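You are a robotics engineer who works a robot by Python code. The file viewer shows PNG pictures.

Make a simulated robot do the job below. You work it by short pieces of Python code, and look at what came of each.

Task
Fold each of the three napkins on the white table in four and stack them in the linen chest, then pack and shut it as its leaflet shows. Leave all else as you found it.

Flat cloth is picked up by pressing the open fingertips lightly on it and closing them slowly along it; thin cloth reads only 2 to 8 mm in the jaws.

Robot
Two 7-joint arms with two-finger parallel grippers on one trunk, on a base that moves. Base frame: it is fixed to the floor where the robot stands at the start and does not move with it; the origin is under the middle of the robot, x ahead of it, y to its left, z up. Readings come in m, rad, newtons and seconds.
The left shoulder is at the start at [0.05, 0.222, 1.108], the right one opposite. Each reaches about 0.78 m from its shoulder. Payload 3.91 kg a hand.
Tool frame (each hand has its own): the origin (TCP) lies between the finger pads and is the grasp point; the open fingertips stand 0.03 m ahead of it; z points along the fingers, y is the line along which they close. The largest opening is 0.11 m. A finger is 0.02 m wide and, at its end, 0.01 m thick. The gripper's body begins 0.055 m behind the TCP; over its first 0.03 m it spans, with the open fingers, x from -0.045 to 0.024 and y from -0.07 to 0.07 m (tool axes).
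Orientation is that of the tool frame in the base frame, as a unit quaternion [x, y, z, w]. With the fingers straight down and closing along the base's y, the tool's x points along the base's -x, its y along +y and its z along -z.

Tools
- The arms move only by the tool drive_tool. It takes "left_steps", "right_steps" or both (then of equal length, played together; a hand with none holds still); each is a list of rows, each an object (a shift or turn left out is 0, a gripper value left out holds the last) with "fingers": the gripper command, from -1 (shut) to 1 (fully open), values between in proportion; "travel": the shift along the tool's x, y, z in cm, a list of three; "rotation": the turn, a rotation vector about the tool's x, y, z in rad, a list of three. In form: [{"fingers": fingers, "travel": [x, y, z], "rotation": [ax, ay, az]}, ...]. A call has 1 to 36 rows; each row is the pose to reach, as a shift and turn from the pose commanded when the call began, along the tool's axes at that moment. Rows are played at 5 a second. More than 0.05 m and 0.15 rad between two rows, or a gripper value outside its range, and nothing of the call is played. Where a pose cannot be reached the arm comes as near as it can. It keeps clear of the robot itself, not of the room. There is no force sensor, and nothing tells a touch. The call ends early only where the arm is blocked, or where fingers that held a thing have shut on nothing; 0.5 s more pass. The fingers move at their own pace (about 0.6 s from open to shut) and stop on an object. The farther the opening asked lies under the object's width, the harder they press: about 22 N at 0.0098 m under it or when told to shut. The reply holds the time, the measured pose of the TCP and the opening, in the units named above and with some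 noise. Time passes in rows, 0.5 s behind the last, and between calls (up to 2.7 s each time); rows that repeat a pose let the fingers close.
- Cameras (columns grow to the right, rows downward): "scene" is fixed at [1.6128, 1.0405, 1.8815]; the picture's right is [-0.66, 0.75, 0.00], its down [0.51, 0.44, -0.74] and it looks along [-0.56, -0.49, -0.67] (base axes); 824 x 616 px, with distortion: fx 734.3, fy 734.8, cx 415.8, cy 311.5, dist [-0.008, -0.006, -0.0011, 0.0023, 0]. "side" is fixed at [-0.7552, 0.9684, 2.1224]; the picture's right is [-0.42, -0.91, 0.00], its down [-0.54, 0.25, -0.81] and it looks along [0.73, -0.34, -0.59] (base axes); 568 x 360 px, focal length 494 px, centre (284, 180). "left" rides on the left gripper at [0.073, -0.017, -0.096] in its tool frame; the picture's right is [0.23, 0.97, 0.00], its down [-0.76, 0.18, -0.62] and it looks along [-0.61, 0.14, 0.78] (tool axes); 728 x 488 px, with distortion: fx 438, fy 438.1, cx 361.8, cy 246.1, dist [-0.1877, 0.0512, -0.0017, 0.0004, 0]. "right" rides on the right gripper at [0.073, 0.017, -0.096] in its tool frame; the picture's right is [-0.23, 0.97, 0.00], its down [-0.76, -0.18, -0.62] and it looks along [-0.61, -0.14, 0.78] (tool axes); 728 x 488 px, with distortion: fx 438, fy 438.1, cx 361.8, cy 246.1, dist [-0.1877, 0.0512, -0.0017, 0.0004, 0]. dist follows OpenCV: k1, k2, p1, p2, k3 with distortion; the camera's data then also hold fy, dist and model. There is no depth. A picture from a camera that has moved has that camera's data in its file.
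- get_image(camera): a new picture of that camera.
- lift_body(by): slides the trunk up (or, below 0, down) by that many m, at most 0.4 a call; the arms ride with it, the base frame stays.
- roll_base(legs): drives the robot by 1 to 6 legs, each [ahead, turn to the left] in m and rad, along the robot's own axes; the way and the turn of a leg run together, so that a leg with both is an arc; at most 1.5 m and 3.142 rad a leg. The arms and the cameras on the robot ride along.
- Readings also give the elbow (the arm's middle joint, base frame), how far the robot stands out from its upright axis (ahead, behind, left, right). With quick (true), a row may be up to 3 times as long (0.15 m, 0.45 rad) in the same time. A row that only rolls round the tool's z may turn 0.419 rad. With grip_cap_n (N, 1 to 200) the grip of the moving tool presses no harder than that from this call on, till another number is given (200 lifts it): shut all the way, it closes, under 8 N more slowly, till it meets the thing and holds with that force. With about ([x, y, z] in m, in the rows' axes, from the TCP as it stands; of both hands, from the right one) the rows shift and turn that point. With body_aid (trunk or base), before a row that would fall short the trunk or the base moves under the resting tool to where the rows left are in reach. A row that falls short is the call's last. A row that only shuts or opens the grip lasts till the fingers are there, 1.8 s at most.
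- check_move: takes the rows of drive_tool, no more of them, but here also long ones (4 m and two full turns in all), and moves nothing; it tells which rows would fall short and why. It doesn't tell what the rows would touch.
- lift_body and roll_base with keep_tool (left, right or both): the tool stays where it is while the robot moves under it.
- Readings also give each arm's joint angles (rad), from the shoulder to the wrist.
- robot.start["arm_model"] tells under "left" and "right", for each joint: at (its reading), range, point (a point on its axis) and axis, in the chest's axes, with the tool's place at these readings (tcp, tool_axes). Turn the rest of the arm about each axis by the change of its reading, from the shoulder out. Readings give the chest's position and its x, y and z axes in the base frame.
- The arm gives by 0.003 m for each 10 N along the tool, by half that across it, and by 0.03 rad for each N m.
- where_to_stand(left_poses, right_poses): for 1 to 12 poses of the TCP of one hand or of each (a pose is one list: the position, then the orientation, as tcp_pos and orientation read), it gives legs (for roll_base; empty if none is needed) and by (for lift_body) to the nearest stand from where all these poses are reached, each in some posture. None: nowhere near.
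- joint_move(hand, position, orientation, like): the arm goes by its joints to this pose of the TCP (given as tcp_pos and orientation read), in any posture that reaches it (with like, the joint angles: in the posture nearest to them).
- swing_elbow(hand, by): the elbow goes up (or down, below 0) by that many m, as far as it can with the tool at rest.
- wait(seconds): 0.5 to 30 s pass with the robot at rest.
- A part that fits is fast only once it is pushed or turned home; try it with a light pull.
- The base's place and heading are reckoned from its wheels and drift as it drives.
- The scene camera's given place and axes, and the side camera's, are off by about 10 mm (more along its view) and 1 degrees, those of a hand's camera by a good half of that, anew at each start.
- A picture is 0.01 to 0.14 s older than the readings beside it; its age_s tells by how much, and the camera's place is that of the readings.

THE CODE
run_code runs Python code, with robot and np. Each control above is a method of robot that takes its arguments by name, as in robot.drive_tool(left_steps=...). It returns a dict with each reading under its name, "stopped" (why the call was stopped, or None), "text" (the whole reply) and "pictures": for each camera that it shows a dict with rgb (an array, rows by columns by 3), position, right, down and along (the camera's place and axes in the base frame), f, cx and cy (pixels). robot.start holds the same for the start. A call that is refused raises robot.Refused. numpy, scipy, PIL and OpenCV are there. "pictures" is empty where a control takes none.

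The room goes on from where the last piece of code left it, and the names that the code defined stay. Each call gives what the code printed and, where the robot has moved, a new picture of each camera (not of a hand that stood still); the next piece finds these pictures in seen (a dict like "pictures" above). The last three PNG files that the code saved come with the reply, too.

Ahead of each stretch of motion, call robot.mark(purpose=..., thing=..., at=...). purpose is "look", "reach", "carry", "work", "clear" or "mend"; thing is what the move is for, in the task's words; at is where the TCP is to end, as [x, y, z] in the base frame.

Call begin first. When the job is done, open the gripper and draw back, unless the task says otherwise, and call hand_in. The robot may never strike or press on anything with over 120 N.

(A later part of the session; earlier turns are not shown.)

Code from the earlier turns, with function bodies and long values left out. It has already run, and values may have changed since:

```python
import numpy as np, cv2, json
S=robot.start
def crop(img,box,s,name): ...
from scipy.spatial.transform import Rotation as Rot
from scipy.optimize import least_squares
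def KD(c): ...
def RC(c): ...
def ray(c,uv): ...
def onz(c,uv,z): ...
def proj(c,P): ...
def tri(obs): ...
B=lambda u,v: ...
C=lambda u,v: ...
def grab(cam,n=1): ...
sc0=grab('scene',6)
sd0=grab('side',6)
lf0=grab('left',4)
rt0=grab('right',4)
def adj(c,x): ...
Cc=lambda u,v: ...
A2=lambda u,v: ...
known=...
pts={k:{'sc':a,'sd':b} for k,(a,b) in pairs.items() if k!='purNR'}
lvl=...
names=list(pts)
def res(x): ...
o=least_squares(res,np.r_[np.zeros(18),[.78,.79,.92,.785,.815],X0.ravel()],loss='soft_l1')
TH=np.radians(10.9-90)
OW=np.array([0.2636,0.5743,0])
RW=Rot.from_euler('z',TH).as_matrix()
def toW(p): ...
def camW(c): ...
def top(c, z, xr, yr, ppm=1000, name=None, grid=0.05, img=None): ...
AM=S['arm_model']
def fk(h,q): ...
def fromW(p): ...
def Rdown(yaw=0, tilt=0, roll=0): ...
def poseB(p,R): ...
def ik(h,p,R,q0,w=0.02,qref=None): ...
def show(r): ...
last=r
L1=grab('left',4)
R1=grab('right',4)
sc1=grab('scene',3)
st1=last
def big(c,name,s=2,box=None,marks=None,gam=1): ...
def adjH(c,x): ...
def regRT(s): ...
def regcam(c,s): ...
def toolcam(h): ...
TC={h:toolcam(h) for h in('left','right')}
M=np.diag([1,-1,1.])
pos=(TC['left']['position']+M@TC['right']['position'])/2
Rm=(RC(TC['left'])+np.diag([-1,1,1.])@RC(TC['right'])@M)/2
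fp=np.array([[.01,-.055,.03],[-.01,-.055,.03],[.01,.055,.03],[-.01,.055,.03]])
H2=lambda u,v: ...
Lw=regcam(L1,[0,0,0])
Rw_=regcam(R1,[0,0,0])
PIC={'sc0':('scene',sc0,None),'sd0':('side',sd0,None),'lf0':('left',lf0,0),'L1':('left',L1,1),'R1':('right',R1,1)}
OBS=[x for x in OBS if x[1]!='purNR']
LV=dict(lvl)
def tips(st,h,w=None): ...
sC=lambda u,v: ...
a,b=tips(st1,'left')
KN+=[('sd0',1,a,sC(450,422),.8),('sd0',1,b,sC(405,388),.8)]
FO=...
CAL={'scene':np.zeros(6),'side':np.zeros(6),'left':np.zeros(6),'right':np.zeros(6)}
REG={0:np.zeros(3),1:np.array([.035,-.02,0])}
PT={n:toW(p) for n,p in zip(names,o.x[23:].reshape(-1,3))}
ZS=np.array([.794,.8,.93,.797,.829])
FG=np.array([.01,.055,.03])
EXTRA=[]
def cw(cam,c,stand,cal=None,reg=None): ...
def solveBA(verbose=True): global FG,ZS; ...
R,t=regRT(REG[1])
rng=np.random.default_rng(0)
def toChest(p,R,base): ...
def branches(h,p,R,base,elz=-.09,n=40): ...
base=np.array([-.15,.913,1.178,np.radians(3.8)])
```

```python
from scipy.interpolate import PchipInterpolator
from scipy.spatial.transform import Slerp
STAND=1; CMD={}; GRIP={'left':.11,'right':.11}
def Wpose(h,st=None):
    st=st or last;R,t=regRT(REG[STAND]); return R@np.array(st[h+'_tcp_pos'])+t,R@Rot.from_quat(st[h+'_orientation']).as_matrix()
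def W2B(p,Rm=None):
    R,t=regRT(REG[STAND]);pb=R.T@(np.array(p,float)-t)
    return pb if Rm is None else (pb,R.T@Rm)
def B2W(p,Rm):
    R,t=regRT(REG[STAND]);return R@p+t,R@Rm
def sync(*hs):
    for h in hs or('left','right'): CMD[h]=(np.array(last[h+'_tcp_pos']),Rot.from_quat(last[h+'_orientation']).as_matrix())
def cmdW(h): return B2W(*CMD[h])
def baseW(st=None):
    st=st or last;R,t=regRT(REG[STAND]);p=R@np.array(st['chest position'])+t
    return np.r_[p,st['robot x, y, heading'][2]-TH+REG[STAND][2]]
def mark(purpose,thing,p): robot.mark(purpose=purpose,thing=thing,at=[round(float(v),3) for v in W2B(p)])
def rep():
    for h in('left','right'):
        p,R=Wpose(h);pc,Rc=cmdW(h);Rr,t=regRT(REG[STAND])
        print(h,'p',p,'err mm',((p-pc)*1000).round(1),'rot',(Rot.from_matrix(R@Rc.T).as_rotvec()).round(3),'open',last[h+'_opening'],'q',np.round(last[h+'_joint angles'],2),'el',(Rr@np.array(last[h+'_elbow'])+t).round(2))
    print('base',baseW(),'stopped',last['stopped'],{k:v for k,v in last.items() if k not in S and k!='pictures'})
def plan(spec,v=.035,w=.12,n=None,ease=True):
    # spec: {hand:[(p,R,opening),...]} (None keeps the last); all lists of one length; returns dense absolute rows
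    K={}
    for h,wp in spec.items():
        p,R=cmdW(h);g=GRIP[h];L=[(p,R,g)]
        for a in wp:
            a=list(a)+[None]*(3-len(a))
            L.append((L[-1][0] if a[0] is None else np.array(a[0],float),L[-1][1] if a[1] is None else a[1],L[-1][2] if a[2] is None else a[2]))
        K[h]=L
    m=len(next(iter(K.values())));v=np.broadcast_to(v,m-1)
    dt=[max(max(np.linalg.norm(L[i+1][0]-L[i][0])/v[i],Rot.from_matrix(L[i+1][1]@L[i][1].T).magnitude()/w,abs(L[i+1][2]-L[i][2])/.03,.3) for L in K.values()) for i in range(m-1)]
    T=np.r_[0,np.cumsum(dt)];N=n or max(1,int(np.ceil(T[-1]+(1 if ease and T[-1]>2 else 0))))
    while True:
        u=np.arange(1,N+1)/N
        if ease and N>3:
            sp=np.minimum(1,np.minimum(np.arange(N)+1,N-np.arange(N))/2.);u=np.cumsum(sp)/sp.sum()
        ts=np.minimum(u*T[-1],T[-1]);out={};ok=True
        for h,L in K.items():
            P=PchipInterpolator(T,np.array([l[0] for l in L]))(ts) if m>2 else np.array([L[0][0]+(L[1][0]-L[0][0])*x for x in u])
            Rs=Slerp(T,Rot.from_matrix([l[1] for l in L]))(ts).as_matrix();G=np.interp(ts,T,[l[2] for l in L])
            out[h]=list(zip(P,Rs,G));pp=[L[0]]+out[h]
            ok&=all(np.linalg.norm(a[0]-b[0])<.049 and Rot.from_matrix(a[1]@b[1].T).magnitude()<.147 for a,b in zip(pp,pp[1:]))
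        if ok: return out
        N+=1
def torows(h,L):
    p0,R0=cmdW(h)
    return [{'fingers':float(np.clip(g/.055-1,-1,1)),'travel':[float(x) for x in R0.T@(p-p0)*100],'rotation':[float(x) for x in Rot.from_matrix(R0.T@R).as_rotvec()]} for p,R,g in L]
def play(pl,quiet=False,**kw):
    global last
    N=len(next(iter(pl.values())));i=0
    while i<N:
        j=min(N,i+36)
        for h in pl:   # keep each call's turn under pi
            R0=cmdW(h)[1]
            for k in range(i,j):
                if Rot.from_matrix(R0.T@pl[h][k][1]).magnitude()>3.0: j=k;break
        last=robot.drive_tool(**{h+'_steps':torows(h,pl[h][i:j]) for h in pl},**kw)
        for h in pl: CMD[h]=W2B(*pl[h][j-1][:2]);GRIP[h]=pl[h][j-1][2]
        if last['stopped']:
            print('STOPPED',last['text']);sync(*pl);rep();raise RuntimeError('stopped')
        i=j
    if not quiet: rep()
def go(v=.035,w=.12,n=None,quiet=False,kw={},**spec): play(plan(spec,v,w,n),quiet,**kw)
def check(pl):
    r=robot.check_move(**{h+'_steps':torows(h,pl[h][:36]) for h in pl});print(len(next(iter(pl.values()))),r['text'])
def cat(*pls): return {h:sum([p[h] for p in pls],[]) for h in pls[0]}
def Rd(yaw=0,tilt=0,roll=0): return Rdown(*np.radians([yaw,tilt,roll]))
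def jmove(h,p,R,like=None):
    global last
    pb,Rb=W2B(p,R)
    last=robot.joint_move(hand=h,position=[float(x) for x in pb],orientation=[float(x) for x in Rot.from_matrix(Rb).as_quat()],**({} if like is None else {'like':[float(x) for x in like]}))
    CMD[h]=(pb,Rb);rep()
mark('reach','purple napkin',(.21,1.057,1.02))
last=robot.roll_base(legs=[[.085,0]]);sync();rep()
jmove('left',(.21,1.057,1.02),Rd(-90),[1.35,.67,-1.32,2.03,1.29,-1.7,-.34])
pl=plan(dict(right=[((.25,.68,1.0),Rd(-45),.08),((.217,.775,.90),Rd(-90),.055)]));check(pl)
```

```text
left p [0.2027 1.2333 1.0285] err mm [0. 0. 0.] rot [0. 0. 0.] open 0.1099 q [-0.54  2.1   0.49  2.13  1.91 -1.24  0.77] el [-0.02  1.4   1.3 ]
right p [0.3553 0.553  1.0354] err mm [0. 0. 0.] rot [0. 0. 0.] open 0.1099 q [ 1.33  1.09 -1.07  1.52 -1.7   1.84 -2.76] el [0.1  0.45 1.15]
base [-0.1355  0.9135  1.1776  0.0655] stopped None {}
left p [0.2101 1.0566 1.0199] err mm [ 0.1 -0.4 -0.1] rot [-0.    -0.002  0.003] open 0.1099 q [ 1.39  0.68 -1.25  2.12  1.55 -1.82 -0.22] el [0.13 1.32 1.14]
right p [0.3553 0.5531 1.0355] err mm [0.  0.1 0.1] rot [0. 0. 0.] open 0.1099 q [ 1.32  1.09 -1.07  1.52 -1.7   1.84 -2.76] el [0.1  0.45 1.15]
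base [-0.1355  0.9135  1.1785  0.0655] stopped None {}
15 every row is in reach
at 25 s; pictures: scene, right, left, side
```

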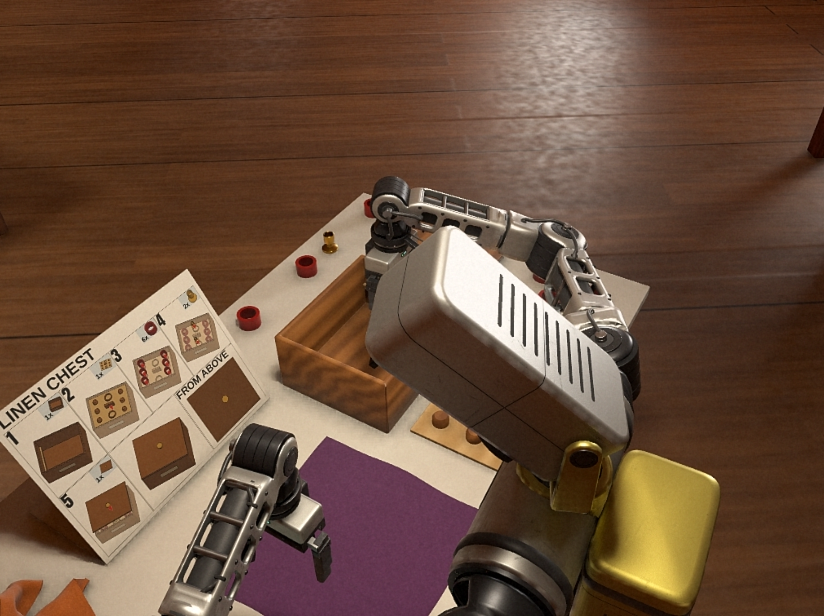

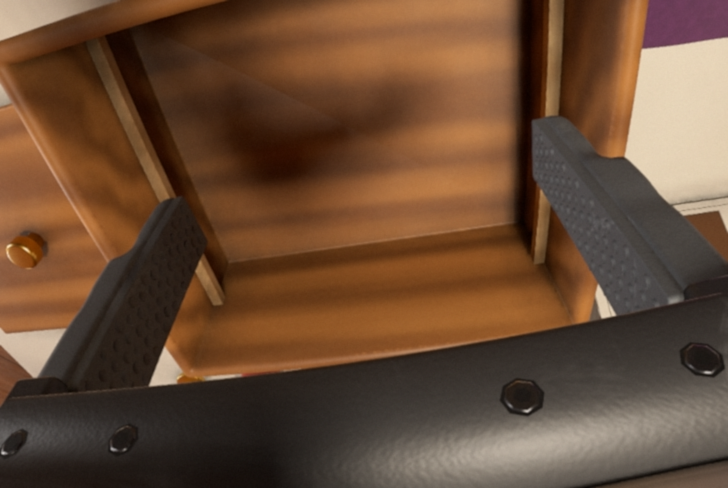

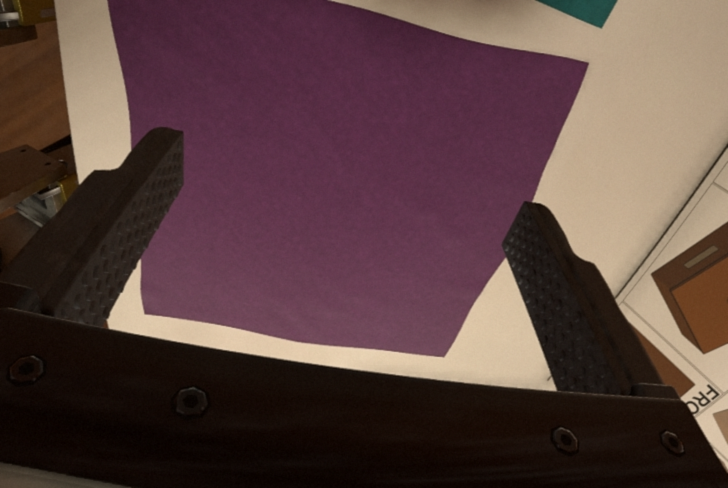

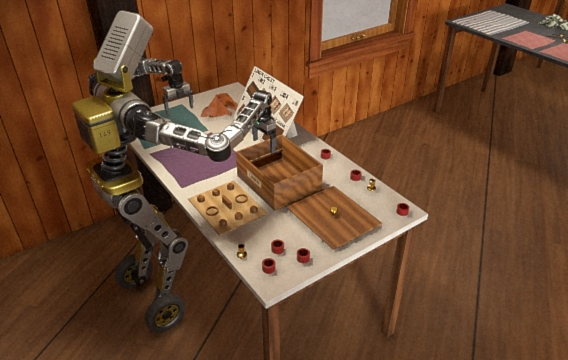

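```python
L2=grab('left',4);R2=grab('right',4)
PIC['L2']=('left',L2,1);PIC['R2']=('right',R2,1)
big(L2,'a.png',gam=.8,marks=proj(cw(*PIC['L2']),np.array([PT[n] for n in('purNL','purFR','tealNR')])));big(R2,'b.png',gam=.8,marks=proj(cw(*PIC['R2']),np.array([PT[n] for n in('chNL','chFL','chNR','chFR')])))
```

```text
at 25 s; pictures: a.png, b.png
```

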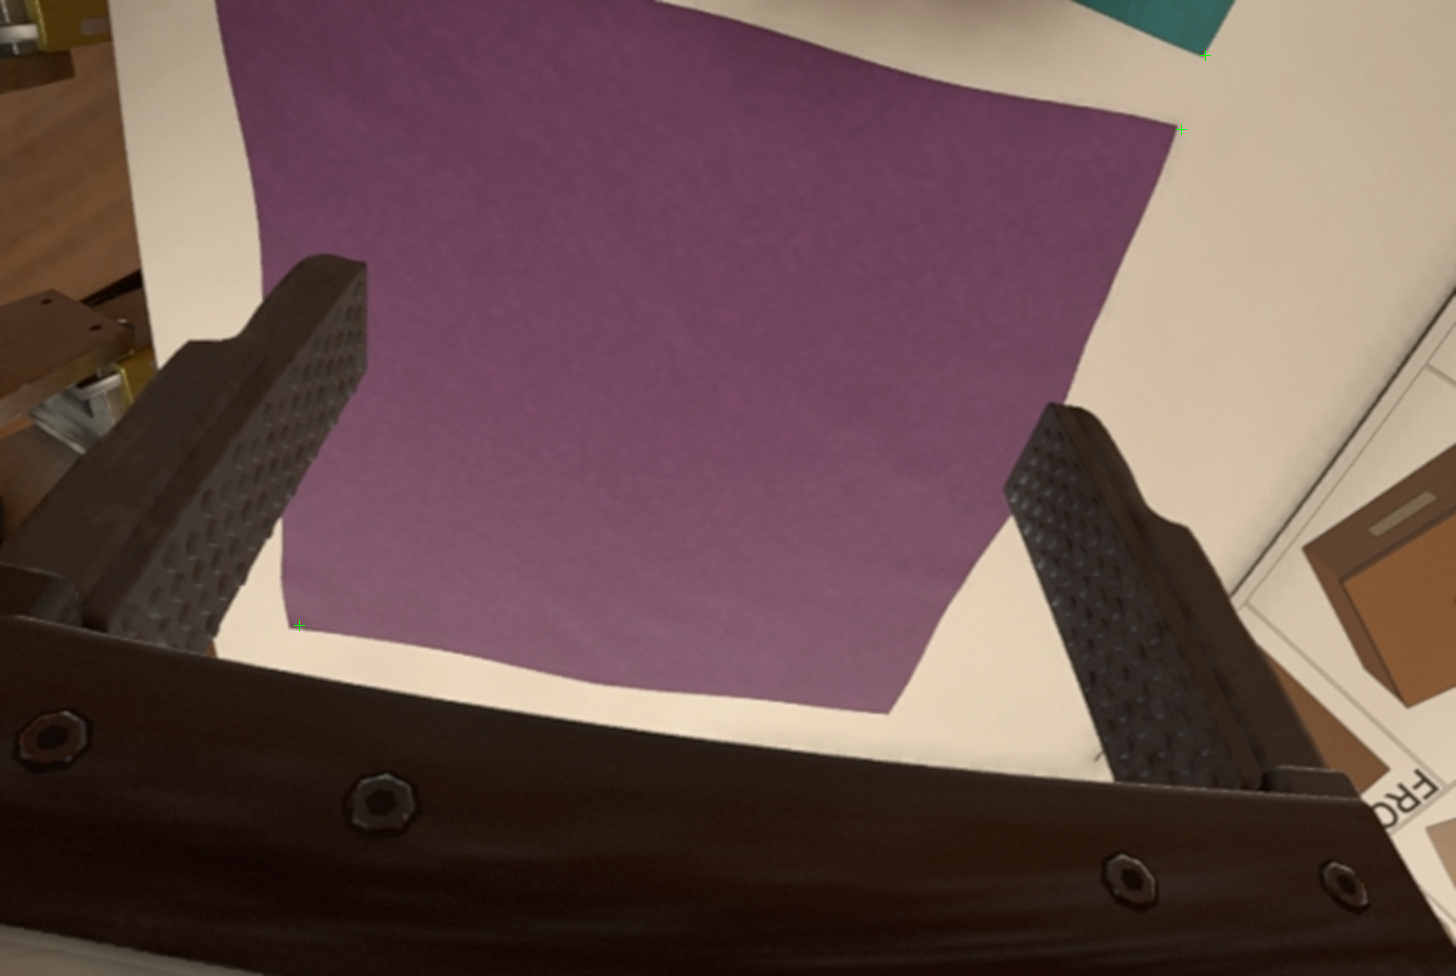

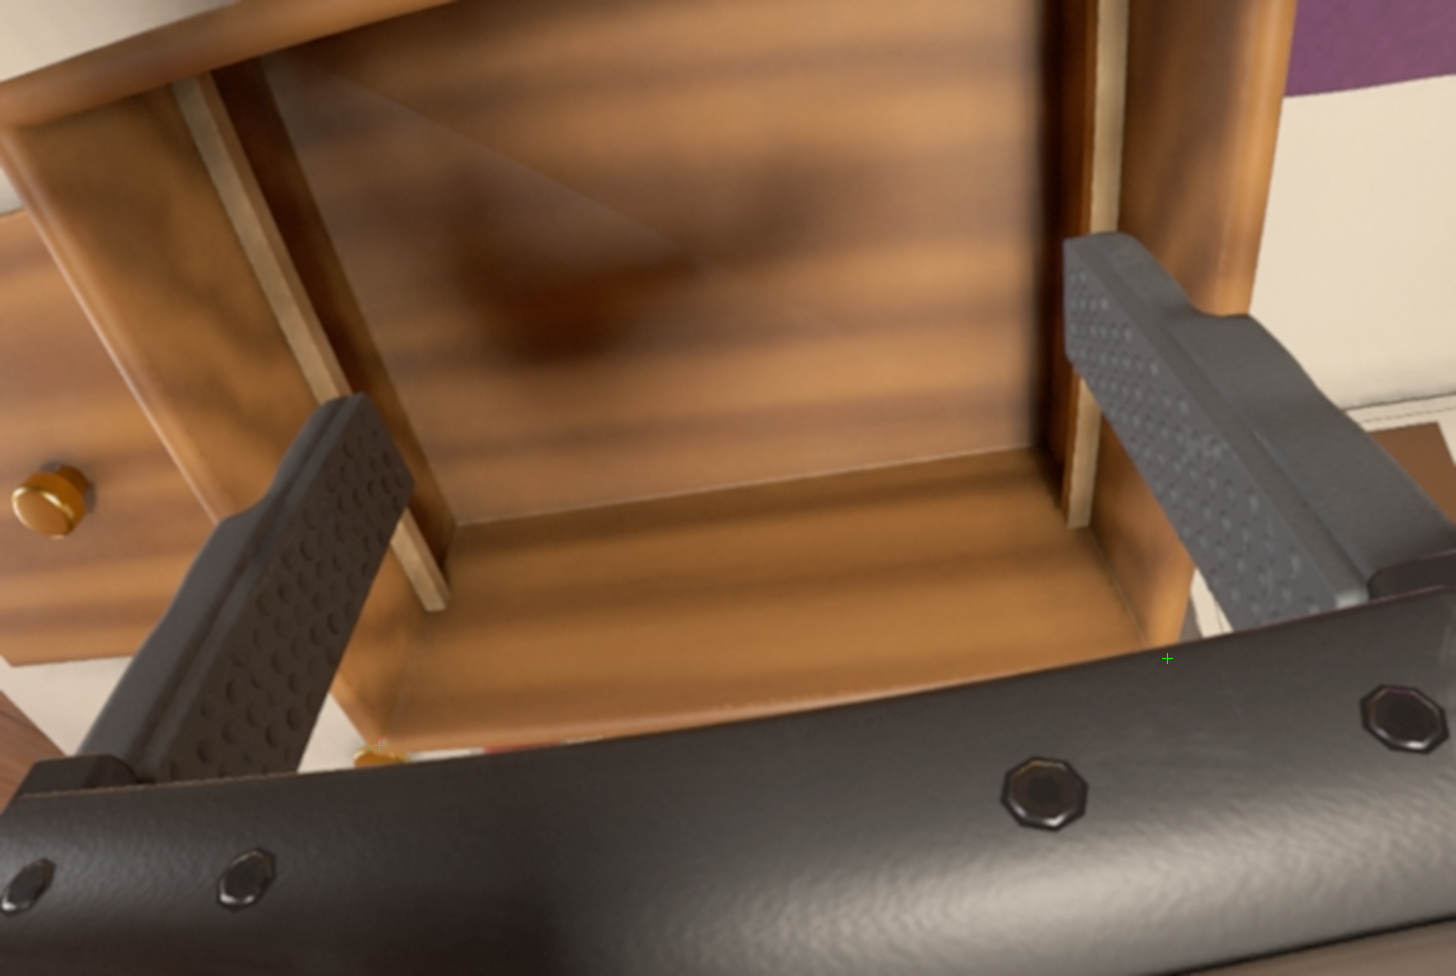

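```python
REG[2]=REG[1].copy();STAND=2
PIC['L2']=('left',L2,2);PIC['R2']=('right',R2,2)
EXTRA.append(lambda P,zs,reg,cs:(reg[2]-reg[1])/[.0015,.0015,.002])
LV['purNR']=3
OBS+=[('L2','purNL',H2(290,628),.6),('L2','purFR',H2(1178,125),.6),('L2','tealNR',H2(1204,57),.6),('L2','purNR',H2(889,714),.6),('sc0','purNR',(327.3,436.8),.8),
('R2','chNR',H2(380,752),2),('R2','flBR',H2(457,524),.8),('R1','flBR',H2(524,643),.8),('R2','ldR',H2(427,611),.8),('R1','ldR',H2(503,729),.8),('sc0','ldR',B(431,311),1.5),('sc0','flBR',B(436,368),1),
('R2','lidBR',H2(11,667),1),('sc0','lidBR',B(596,119),.7),('sd0','lidBR',C(1168,694),.8),('R2','knob',H2(43,511),1.5),('sc0','knob',B(636,228),.8),('R1','knob',H2(146,626),3)]
PT.pop('purNR',None)
solveBA()
for n in PT: print(n,PT[n])
top(cw(*PIC['L2']),ZS[3],(0,.45),(.7,1.15),2000,'a.png')
```

```text
sc0 {'chFLb': (0.3, 1.0)} rms 0.38
sd0 {'tblNL': (0.0, -1.4), 'trayNR': (0.9, -0.1), 'tealNR': (1.1, 0.1), 'r1': (0.3, 1.1), 'lidNL': (-1.0, -0.2)} rms 0.49
lf0 {} rms 0.57
L1 {} rms 0.17
R1 {} rms 0.76
L2 {} rms 0.3
R2 {} rms 0.4
kn sc0 0 [-1.6119  2.4395]
kn sc0 1 [ 0.0761 -1.3219]
fing left [ 0.5 -1.6  0.   1.1 -0.8  0.1  0.4 -0.1]
fing right [-0.1 -0.  -0.1 -0.4 -0.2  0.5  1.3 -0.2]
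cost 36.048235905105415 
CAL {'scene': array([-0.0013, -0.0058, -0.0091, -0.0114,  0.0041,  0.0028]), 'side': array([0.0013, 0.0002, 0.0022, 0.0032, 0.0081, 0.0064]), 'left': array([ 0.0001, -0.0015,  0.0052, -0.0005, -0.0066, -0.0016]), 'right': array([ 0.0027,  0.0011,  0.0087, -0.0083, -0.0008, -0.0039])} 
REG {0: array([0., 0., 0.]), 1: array([ 0.0325, -0.0236, -0.0052]), 2: array([ 0.0323, -0.0231, -0.0053])} 
ZS [0.7991 0.8033 0.9333 0.8011 0.8315] FG [0.0095 0.0551 0.0283]
sd [0.005  0.0046 0.0036 0.0024 0.0027 0.0023 0.005  0.0047 0.0053 0.0023 0.0026 0.0028 0.0006 0.0012 0.0013 0.0032 0.0032 0.0022 0.0007 0.0013 0.0014 0.0048
 0.0039 0.0025 0.0021 0.0025 0.0034 0.0023 0.0026 0.0034 0.0019 0.0017 0.0016 0.0019 0.0015]
tblNL [-0.0018  0.0012  0.7988]
tblNR [0.7954 0.0046 0.799 ]
trayNL [0.0321 0.38   0.8033]
trayFL [0.0313 0.6558 0.8032]
trayFR [0.2583 0.657  0.8032]
trayNR [0.2578 0.3798 0.8033]
chFL [0.2912 0.6825 0.9333]
chNL [0.292  0.3845 0.9332]
chNR [0.5407 0.3869 0.9332]
chFR [0.5403 0.6822 0.9333]
purNL [0.0454 0.7444 0.8015]
purFR [0.3754 1.0894 0.8011]
tealNR [0.3729 1.1147 0.8011]
r1 [0.2265 0.0971 0.8313]
r2 [0.0955 0.1287 0.8314]
r3 [0.1756 0.1905 0.8315]
r4 [0.7171 0.0754 0.8315]
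r5 [0.7182 0.3639 0.8315]
r6 [0.7164 0.5743 0.8315]
leafTR [0.688  0.7248 1.0649]
lidNL [0.3372 0.0606 0.8148]
chFLb [0.2918 0.683  0.7992]
chNLb [0.2917 0.3851 0.7991]
tFL [0.0483 1.4771 0.8011]
tFR [0.3867 1.4565 0.8011]
flBR [0.5332 0.3931 0.8064]
knob [0.4769 0.1856 0.8223]
ldR [0.5372 0.3901 0.8608]
lidBR [0.5882 0.0609 0.8162]
purNR [0.3845 0.7483 0.8011]
at 25 s; pictures: a.png
```

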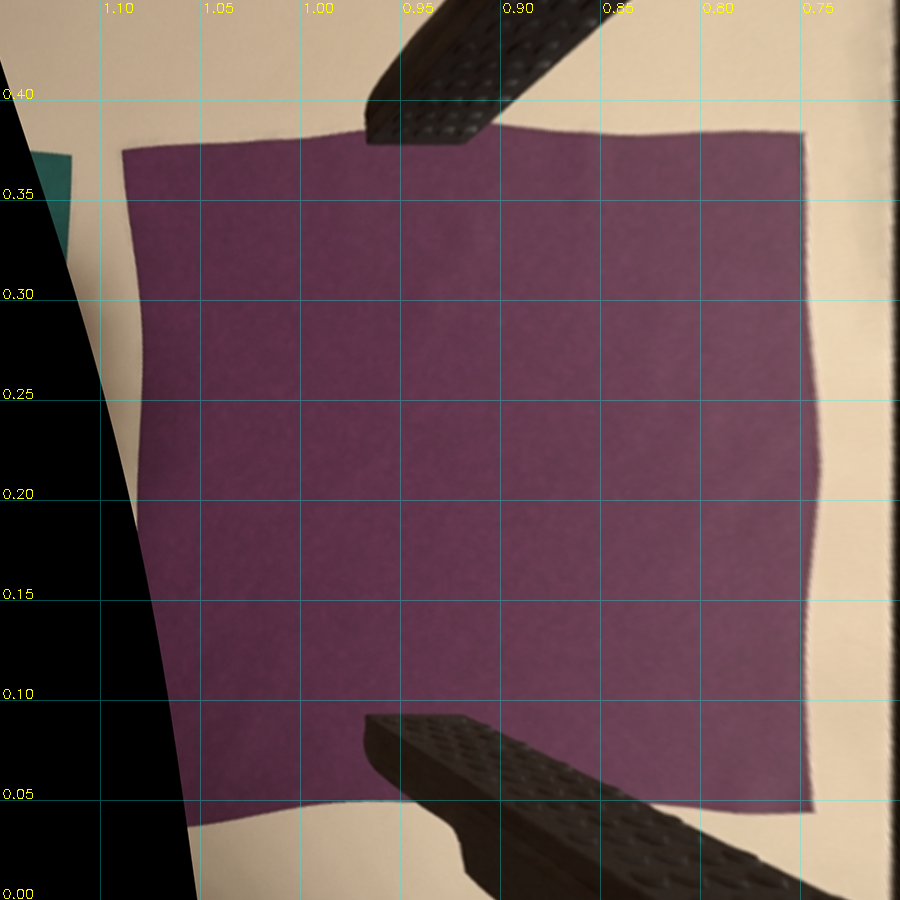

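```python
mark('reach','purple napkin',(.214,.772,.836))
pl=plan(dict(right=[((.25,.70,1.01),Rd(-50),.08),((.214,.772,.90),Rd(-90),.06),((.214,.772,.836),None,.06)],
             left=[((.209,1.056,.96),Rd(-90),.08),((.207,1.052,.89),None,.06),((.207,1.052,.836),None,.06)]),v=[.035,.035,.02])
play(pl)
```

```text
left p [0.2073 1.0522 0.8356] err mm [ 0.3  0.2 -0.4] rot [-0.004  0.    -0.001] open 0.0607 q [ 1.07  0.67 -1.53  2.    1.1  -1.48 -0.3 ] el [0.11 1.32 1.06]
right p [0.2139 0.7719 0.8356] err mm [-0.1 -0.1 -0.4] rot [ 0.002 -0.002  0.001] open 0.0607 q [ 0.87  0.82 -1.32  2.08 -2.11  1.55 -0.3 ] el [0.11 0.5  1.04]
base [-0.1339  0.9137  1.1771  0.0633] stopped None {"left joints allow a turn about the tool's z of": [2.793, -3.665], "right joints allow a turn about the tool's z of": [3.665, -2.793]}
at 29 s; pictures: scene, right, left, side
```

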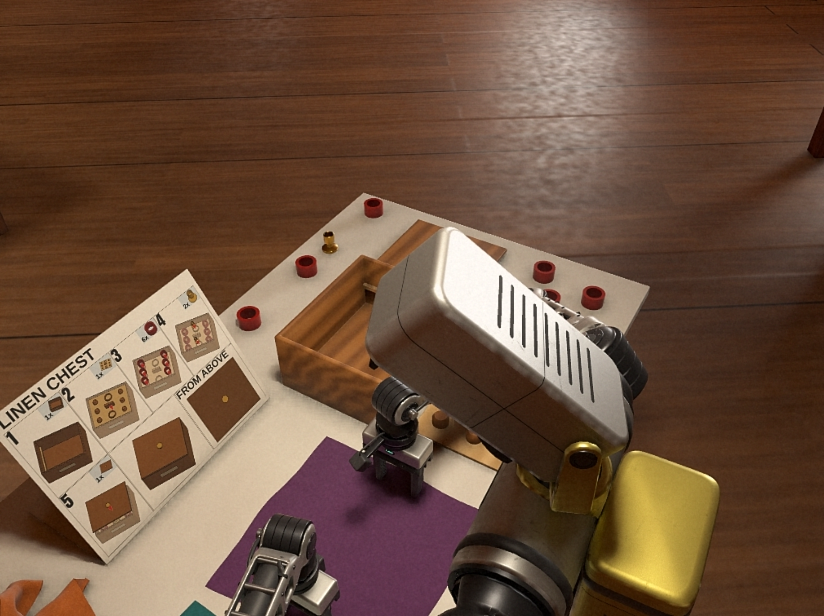

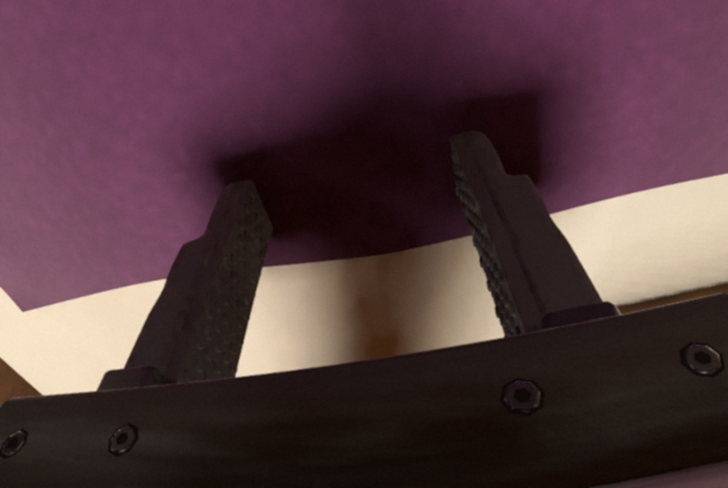

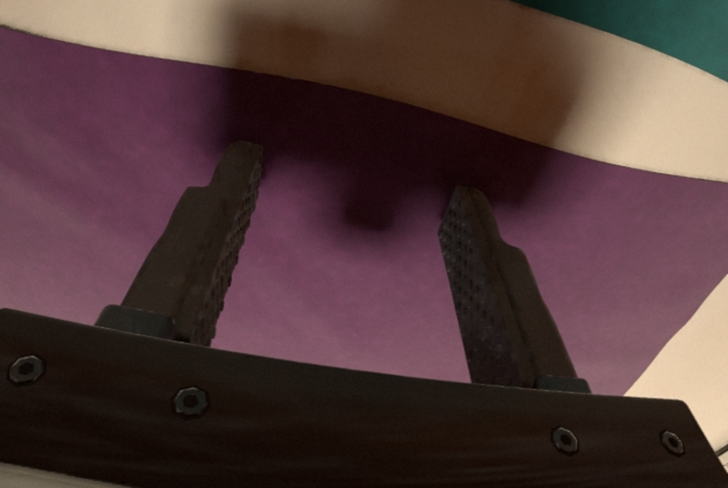

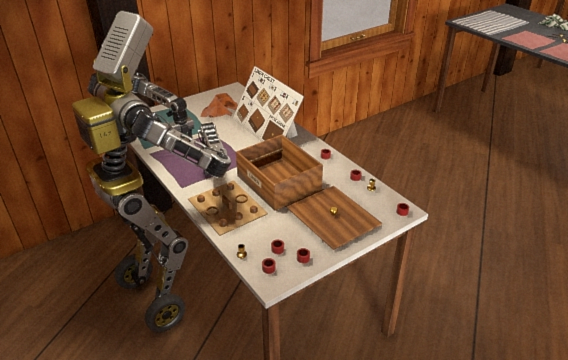

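```python
def setz(z,hs=('left','right'),n=2,quiet=False):
    go(n=n,quiet=quiet,**{h:[(np.r_[cmdW(h)[0][:2],z],)] for h in hs})
def errz(h): return (Wpose(h)[0][2]-cmdW(h)[0][2])*1000
setz(.829)
```

```text
left p [0.2075 1.0517 0.8311] err mm [ 0.5 -0.3  2.1] rot [ 0.     0.    -0.001] open 0.0577 q [ 1.08  0.66 -1.56  1.98  1.1  -1.46 -0.3 ] el [0.11 1.32 1.06]
right p [0.2138 0.7722 0.8313] err mm [-0.2  0.2  2.3] rot [ 0.004 -0.002  0.003] open 0.0596 q [ 0.86  0.82 -1.32  2.07 -2.12  1.54 -0.31] el [0.11 0.5  1.04]
base [-0.1344  0.9137  1.178   0.0633] stopped None {"left joints allow a turn about the tool's z of": [2.793, -3.84], "right joints allow a turn about the tool's z of": [3.665, -2.793]}
at 30 s; pictures: scene, right, left, side
```

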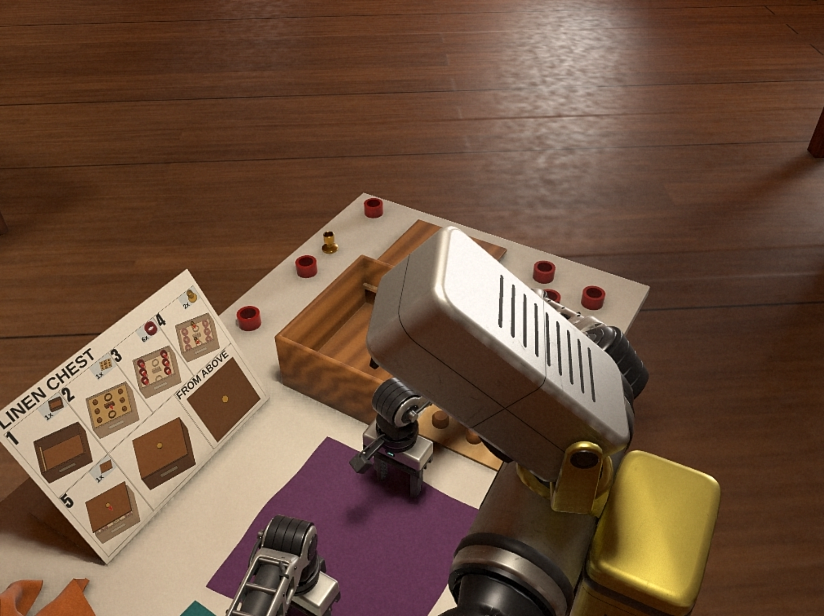

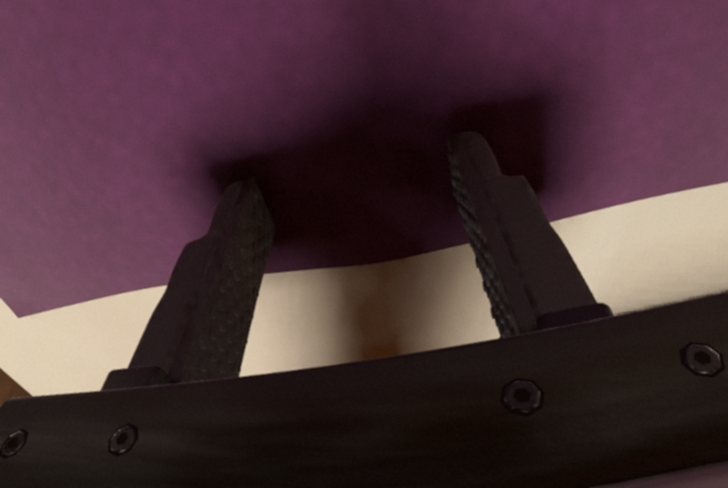

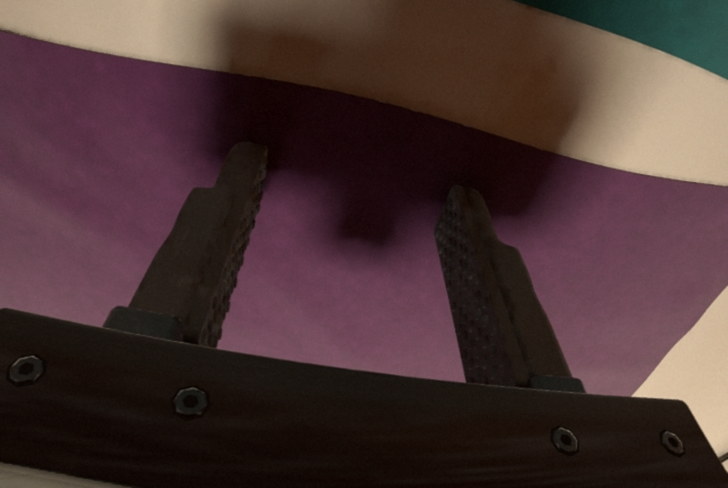

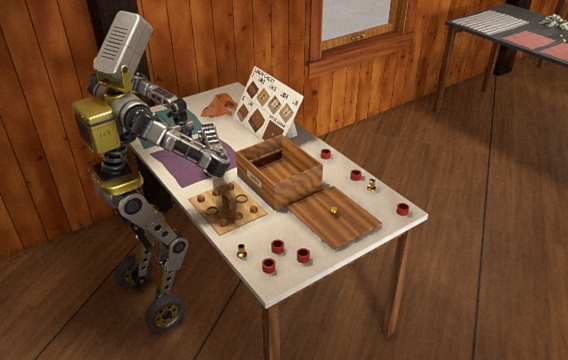

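```python
def shut(hs,n=7,to=0,dz=0,**kw):
    pl={}
    for h in hs:
        p,R=cmdW(h);pl[h]=[(p+np.array([0,0,dz*(i+1)/n]),R,GRIP[h]+(to-GRIP[h])*(i+1)/n) for i in range(n)]
    play(pl,**kw)
mark('work','purple napkin',(.214,.772,.83))
shut(['left','right'],7,dz=.001)
```

```text
left p [0.2068 1.0519 0.8311] err mm [-0.2 -0.1  1.1] rot [-0.    -0.004 -0.003] open 0.0026 q [ 1.08  0.67 -1.56  1.99  1.09 -1.46 -0.29] el [0.11 1.32 1.06]
right p [0.2139 0.7721 0.8313] err mm [-0.1  0.1  1.3] rot [-0.    -0.002  0.001] open 0.0026 q [ 0.86  0.81 -1.32  2.07 -2.12  1.54 -0.3 ] el [0.11 0.5  1.04]
base [-0.1341  0.9136  1.178   0.0633] stopped None {"left joints allow a turn about the tool's z of": [2.793, -3.84], "right joints allow a turn about the tool's z of": [3.665, -2.793]}
at 46 s; pictures: scene, right, left, side
```

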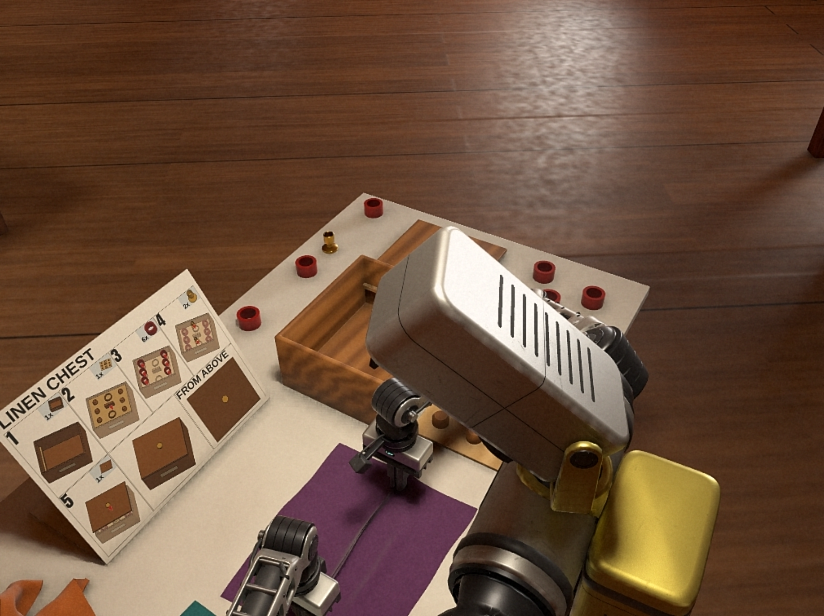

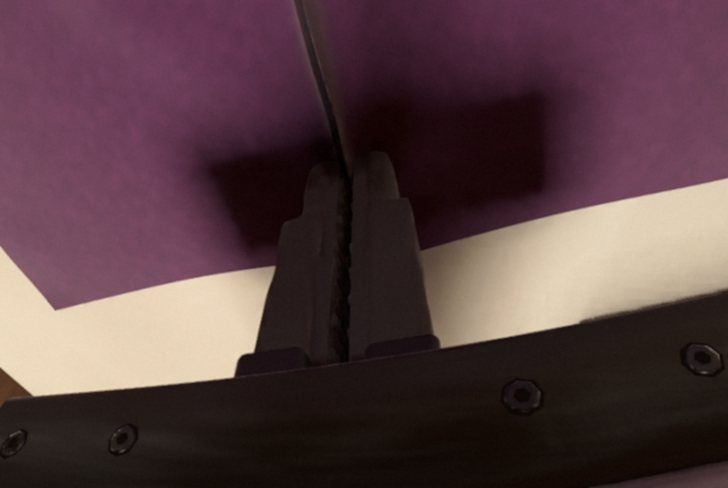

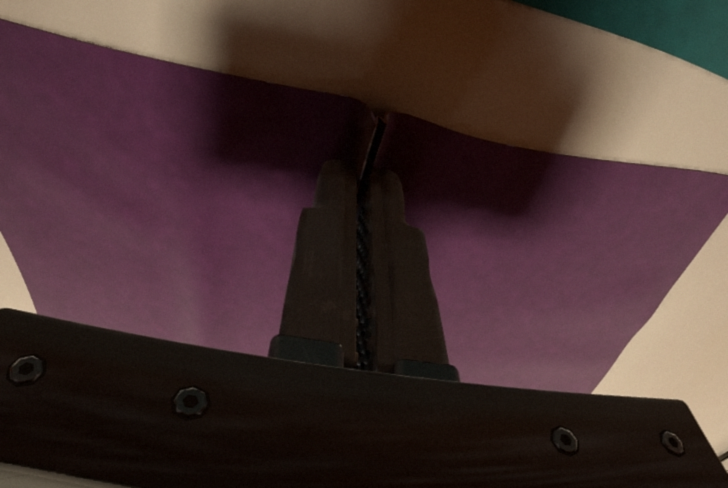

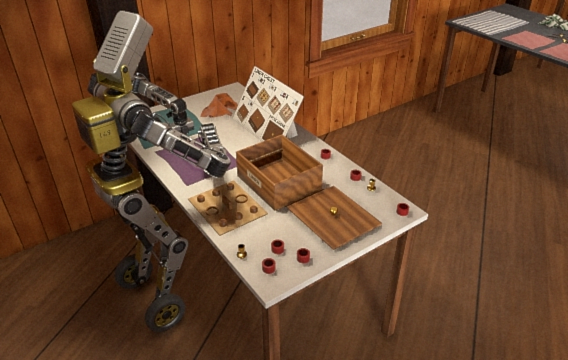

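```python
a=grab('left',3);b=grab('right',3);c=grab('scene',3)
big(a,'a.png',5,(260,60,480,260),gam=.5);big(b,'b.png',4,(230,0,480,260),gam=.5);big(c,'c.png',4.5,(200,400,500,616),gam=.7)
```

```text
at 46 s; pictures: a.png, b.png, c.png
```

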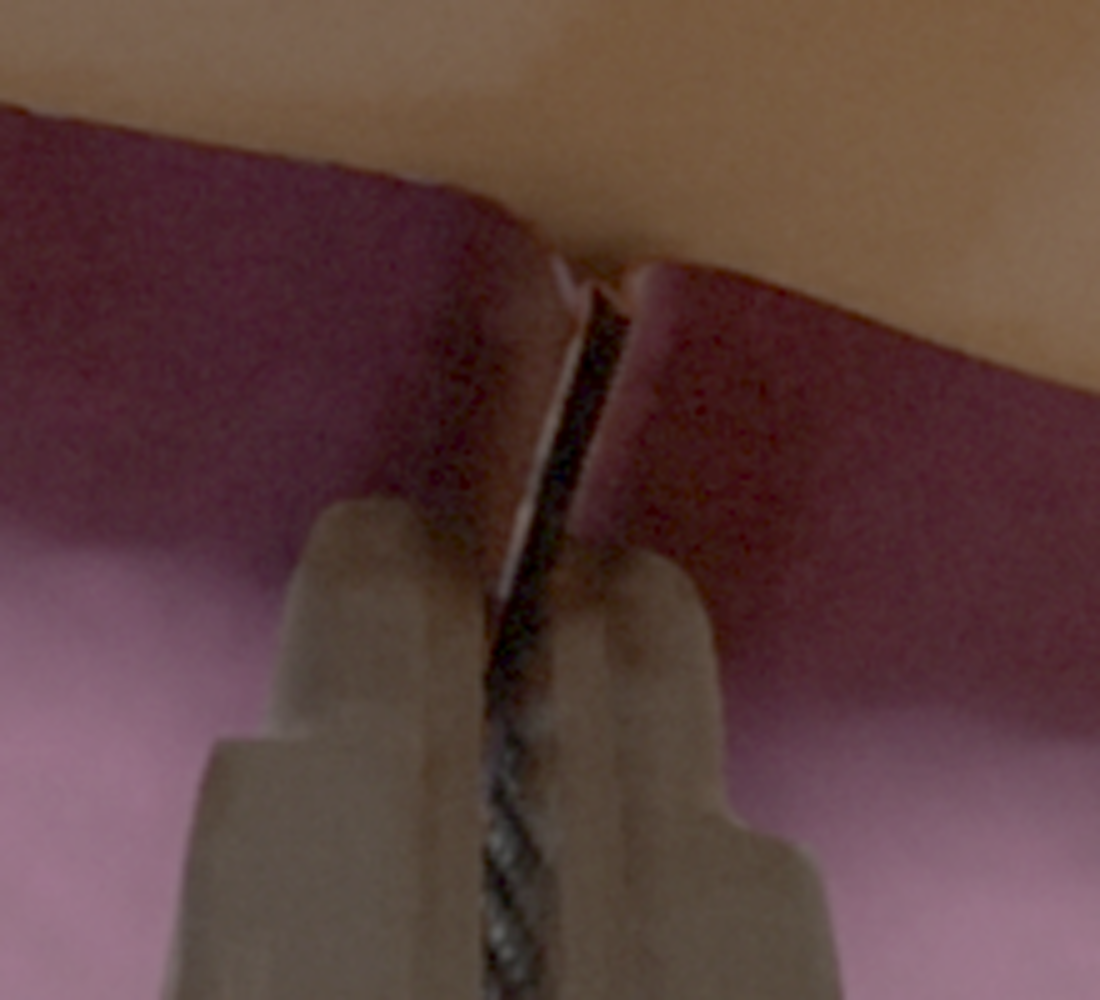

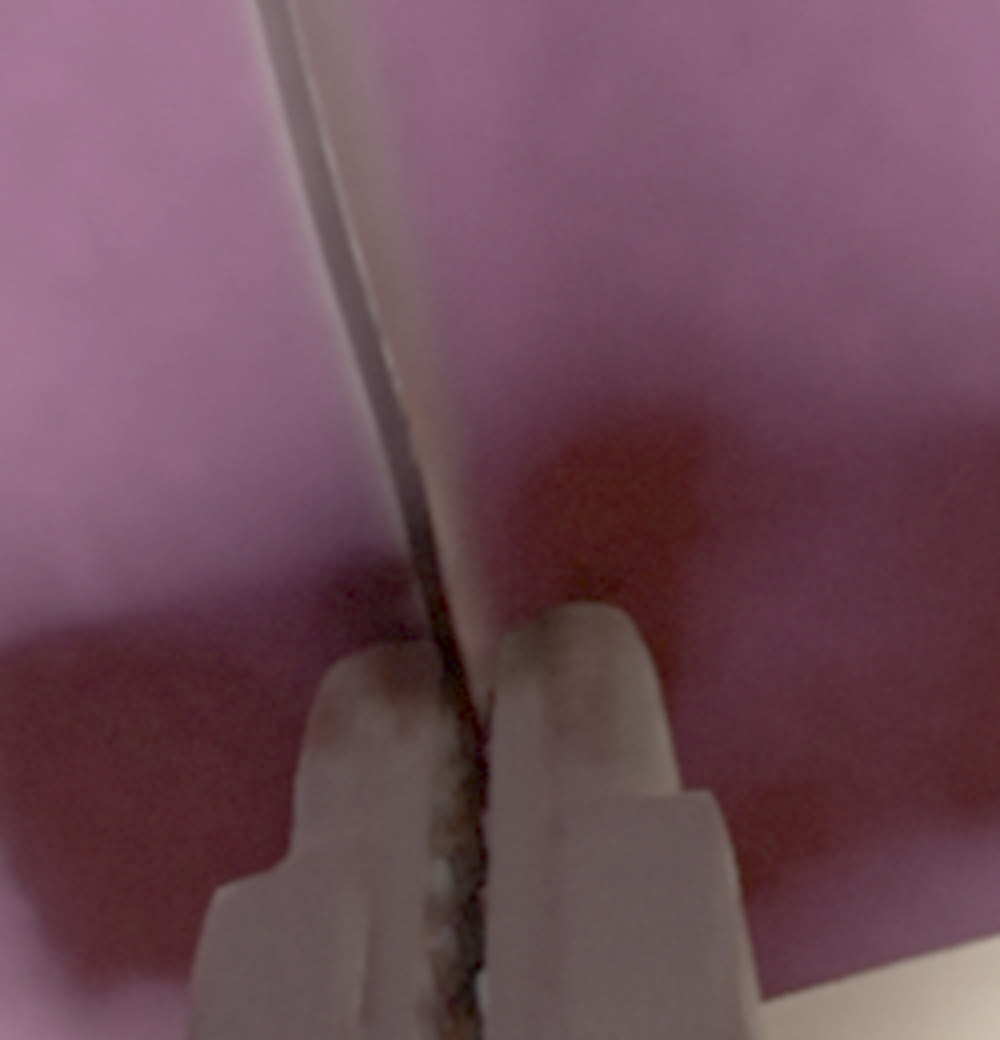

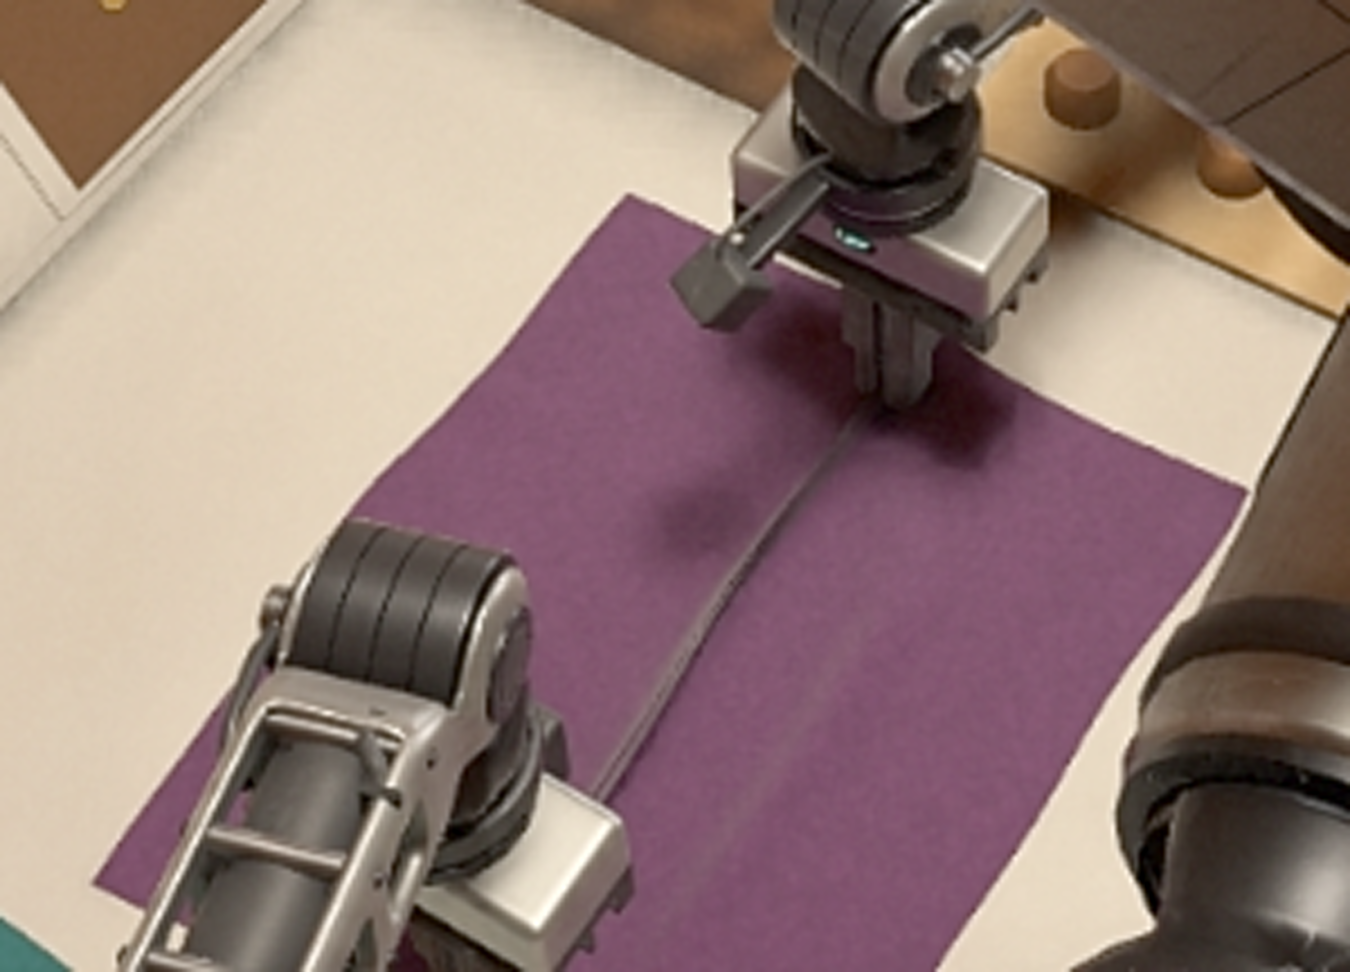

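```python
mark('work','purple napkin',(.14,.772,.99))
go(v=[.02,.03],right=[((.205,.772,.87),),((.14,.772,.99),)],left=[((.20,1.052,.87),),((.14,1.052,.99),)])
```

```text
left p [0.1401 1.0521 0.9899] err mm [ 0.1  0.1 -0.1] rot [-0.003 -0.006 -0.003] open 0.0026 q [ 1.32  0.72 -1.31  2.39  1.5  -1.77  0.  ] el [0.12 1.34 1.12]
right p [0.1397 0.7716 0.9905] err mm [-0.3 -0.4  0.5] rot [-0.    -0.002 -0.001] open 0.0022 q [ 1.25  0.88 -1.23  2.5  -1.62  1.78  0.07] el [0.14 0.49 1.12]
base [-0.1339  0.9136  1.1777  0.0633] stopped None {"left joints allow a turn about the tool's z of": [2.967, -2.967], "right joints allow a turn about the tool's z of": [2.967, -2.967]}
at 48 s; pictures: scene, right, left, side
```

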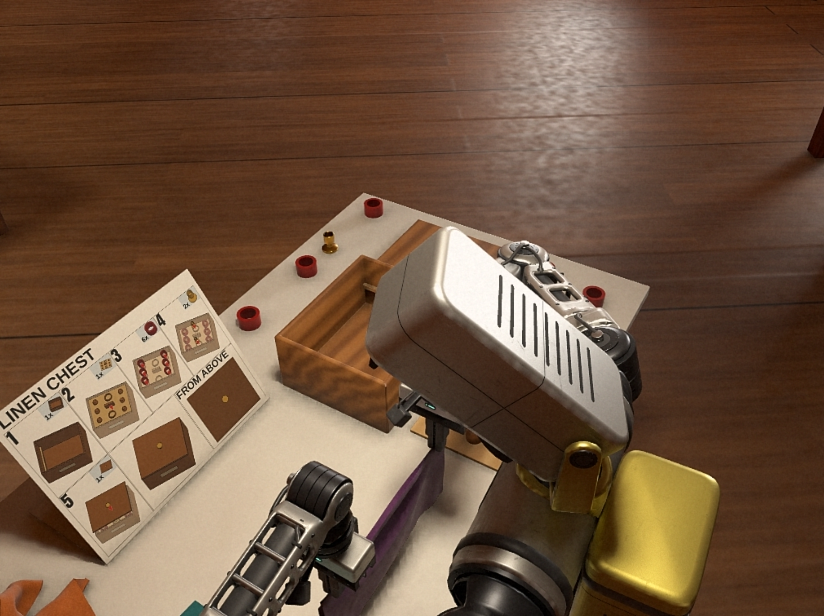

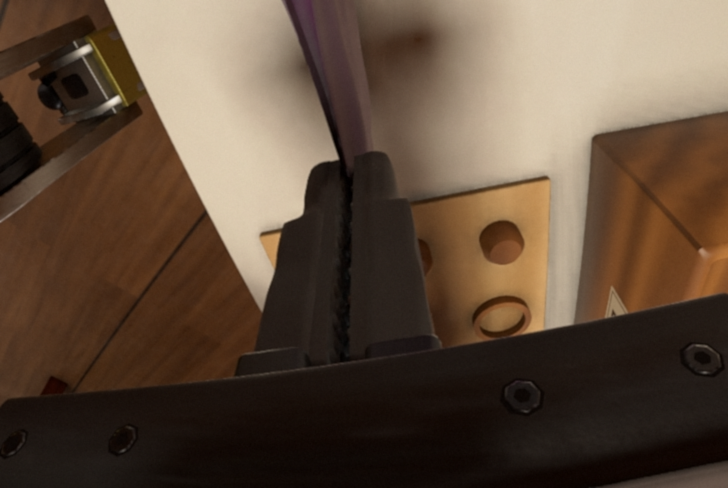

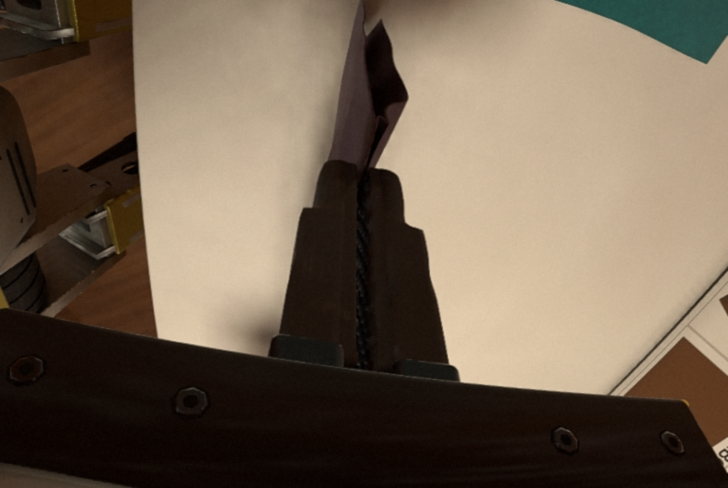

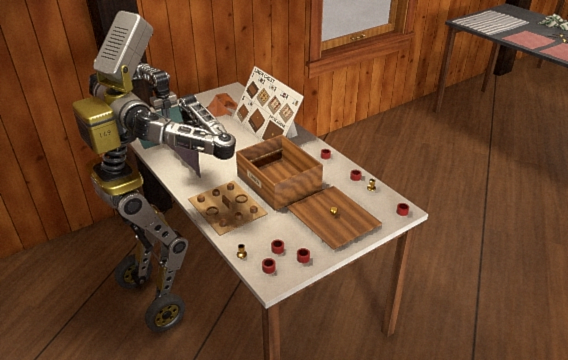

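```python
ZT=.80
def tp(x,y,h,R,g=None): return (np.array([x,y,ZT+h])-.03*R[:,2],R,g)
def laypath(y,yaw,x0=.14):
    return [tp(x0+.045,y,.127,Rd(yaw,-5)),tp(x0+.105,y,.078,Rd(yaw,-13)),tp(x0+.155,y,.036,Rd(yaw,-21)),tp(x0+.185,y,.016,Rd(yaw,-25))]
pl=plan(dict(right=laypath(.772,-90),left=laypath(1.052,-90)),v=.02);check(pl)
mark('work','purple napkin',pl['right'][-1][0])
play(pl)
```

```text
14 every row is in reach
left p [0.3378 1.052  0.8435] err mm [ 0.1 -0.   0.3] rot [-0.001 -0.003 -0.004] open 0.0026 q [ 1.21  0.21 -1.45  0.88  1.52 -1.74 -0.96] el [0.18 1.2  1.08]
right p [0.3378 0.772  0.8433] err mm [0.2 0.  0.1] rot [0.005 0.001 0.   ] open 0.0022 q [ 1.15  0.44 -1.37  1.1  -1.63  1.74 -0.86] el [0.19 0.6  1.07]
base [-0.1341  0.9136  1.1784  0.0633] stopped None {"left joints allow a turn about the tool's z of": [1.92, -3.84], "right joints allow a turn about the tool's z of": [3.84, -2.094]}
at 54 s; pictures: scene, right, left, side
```

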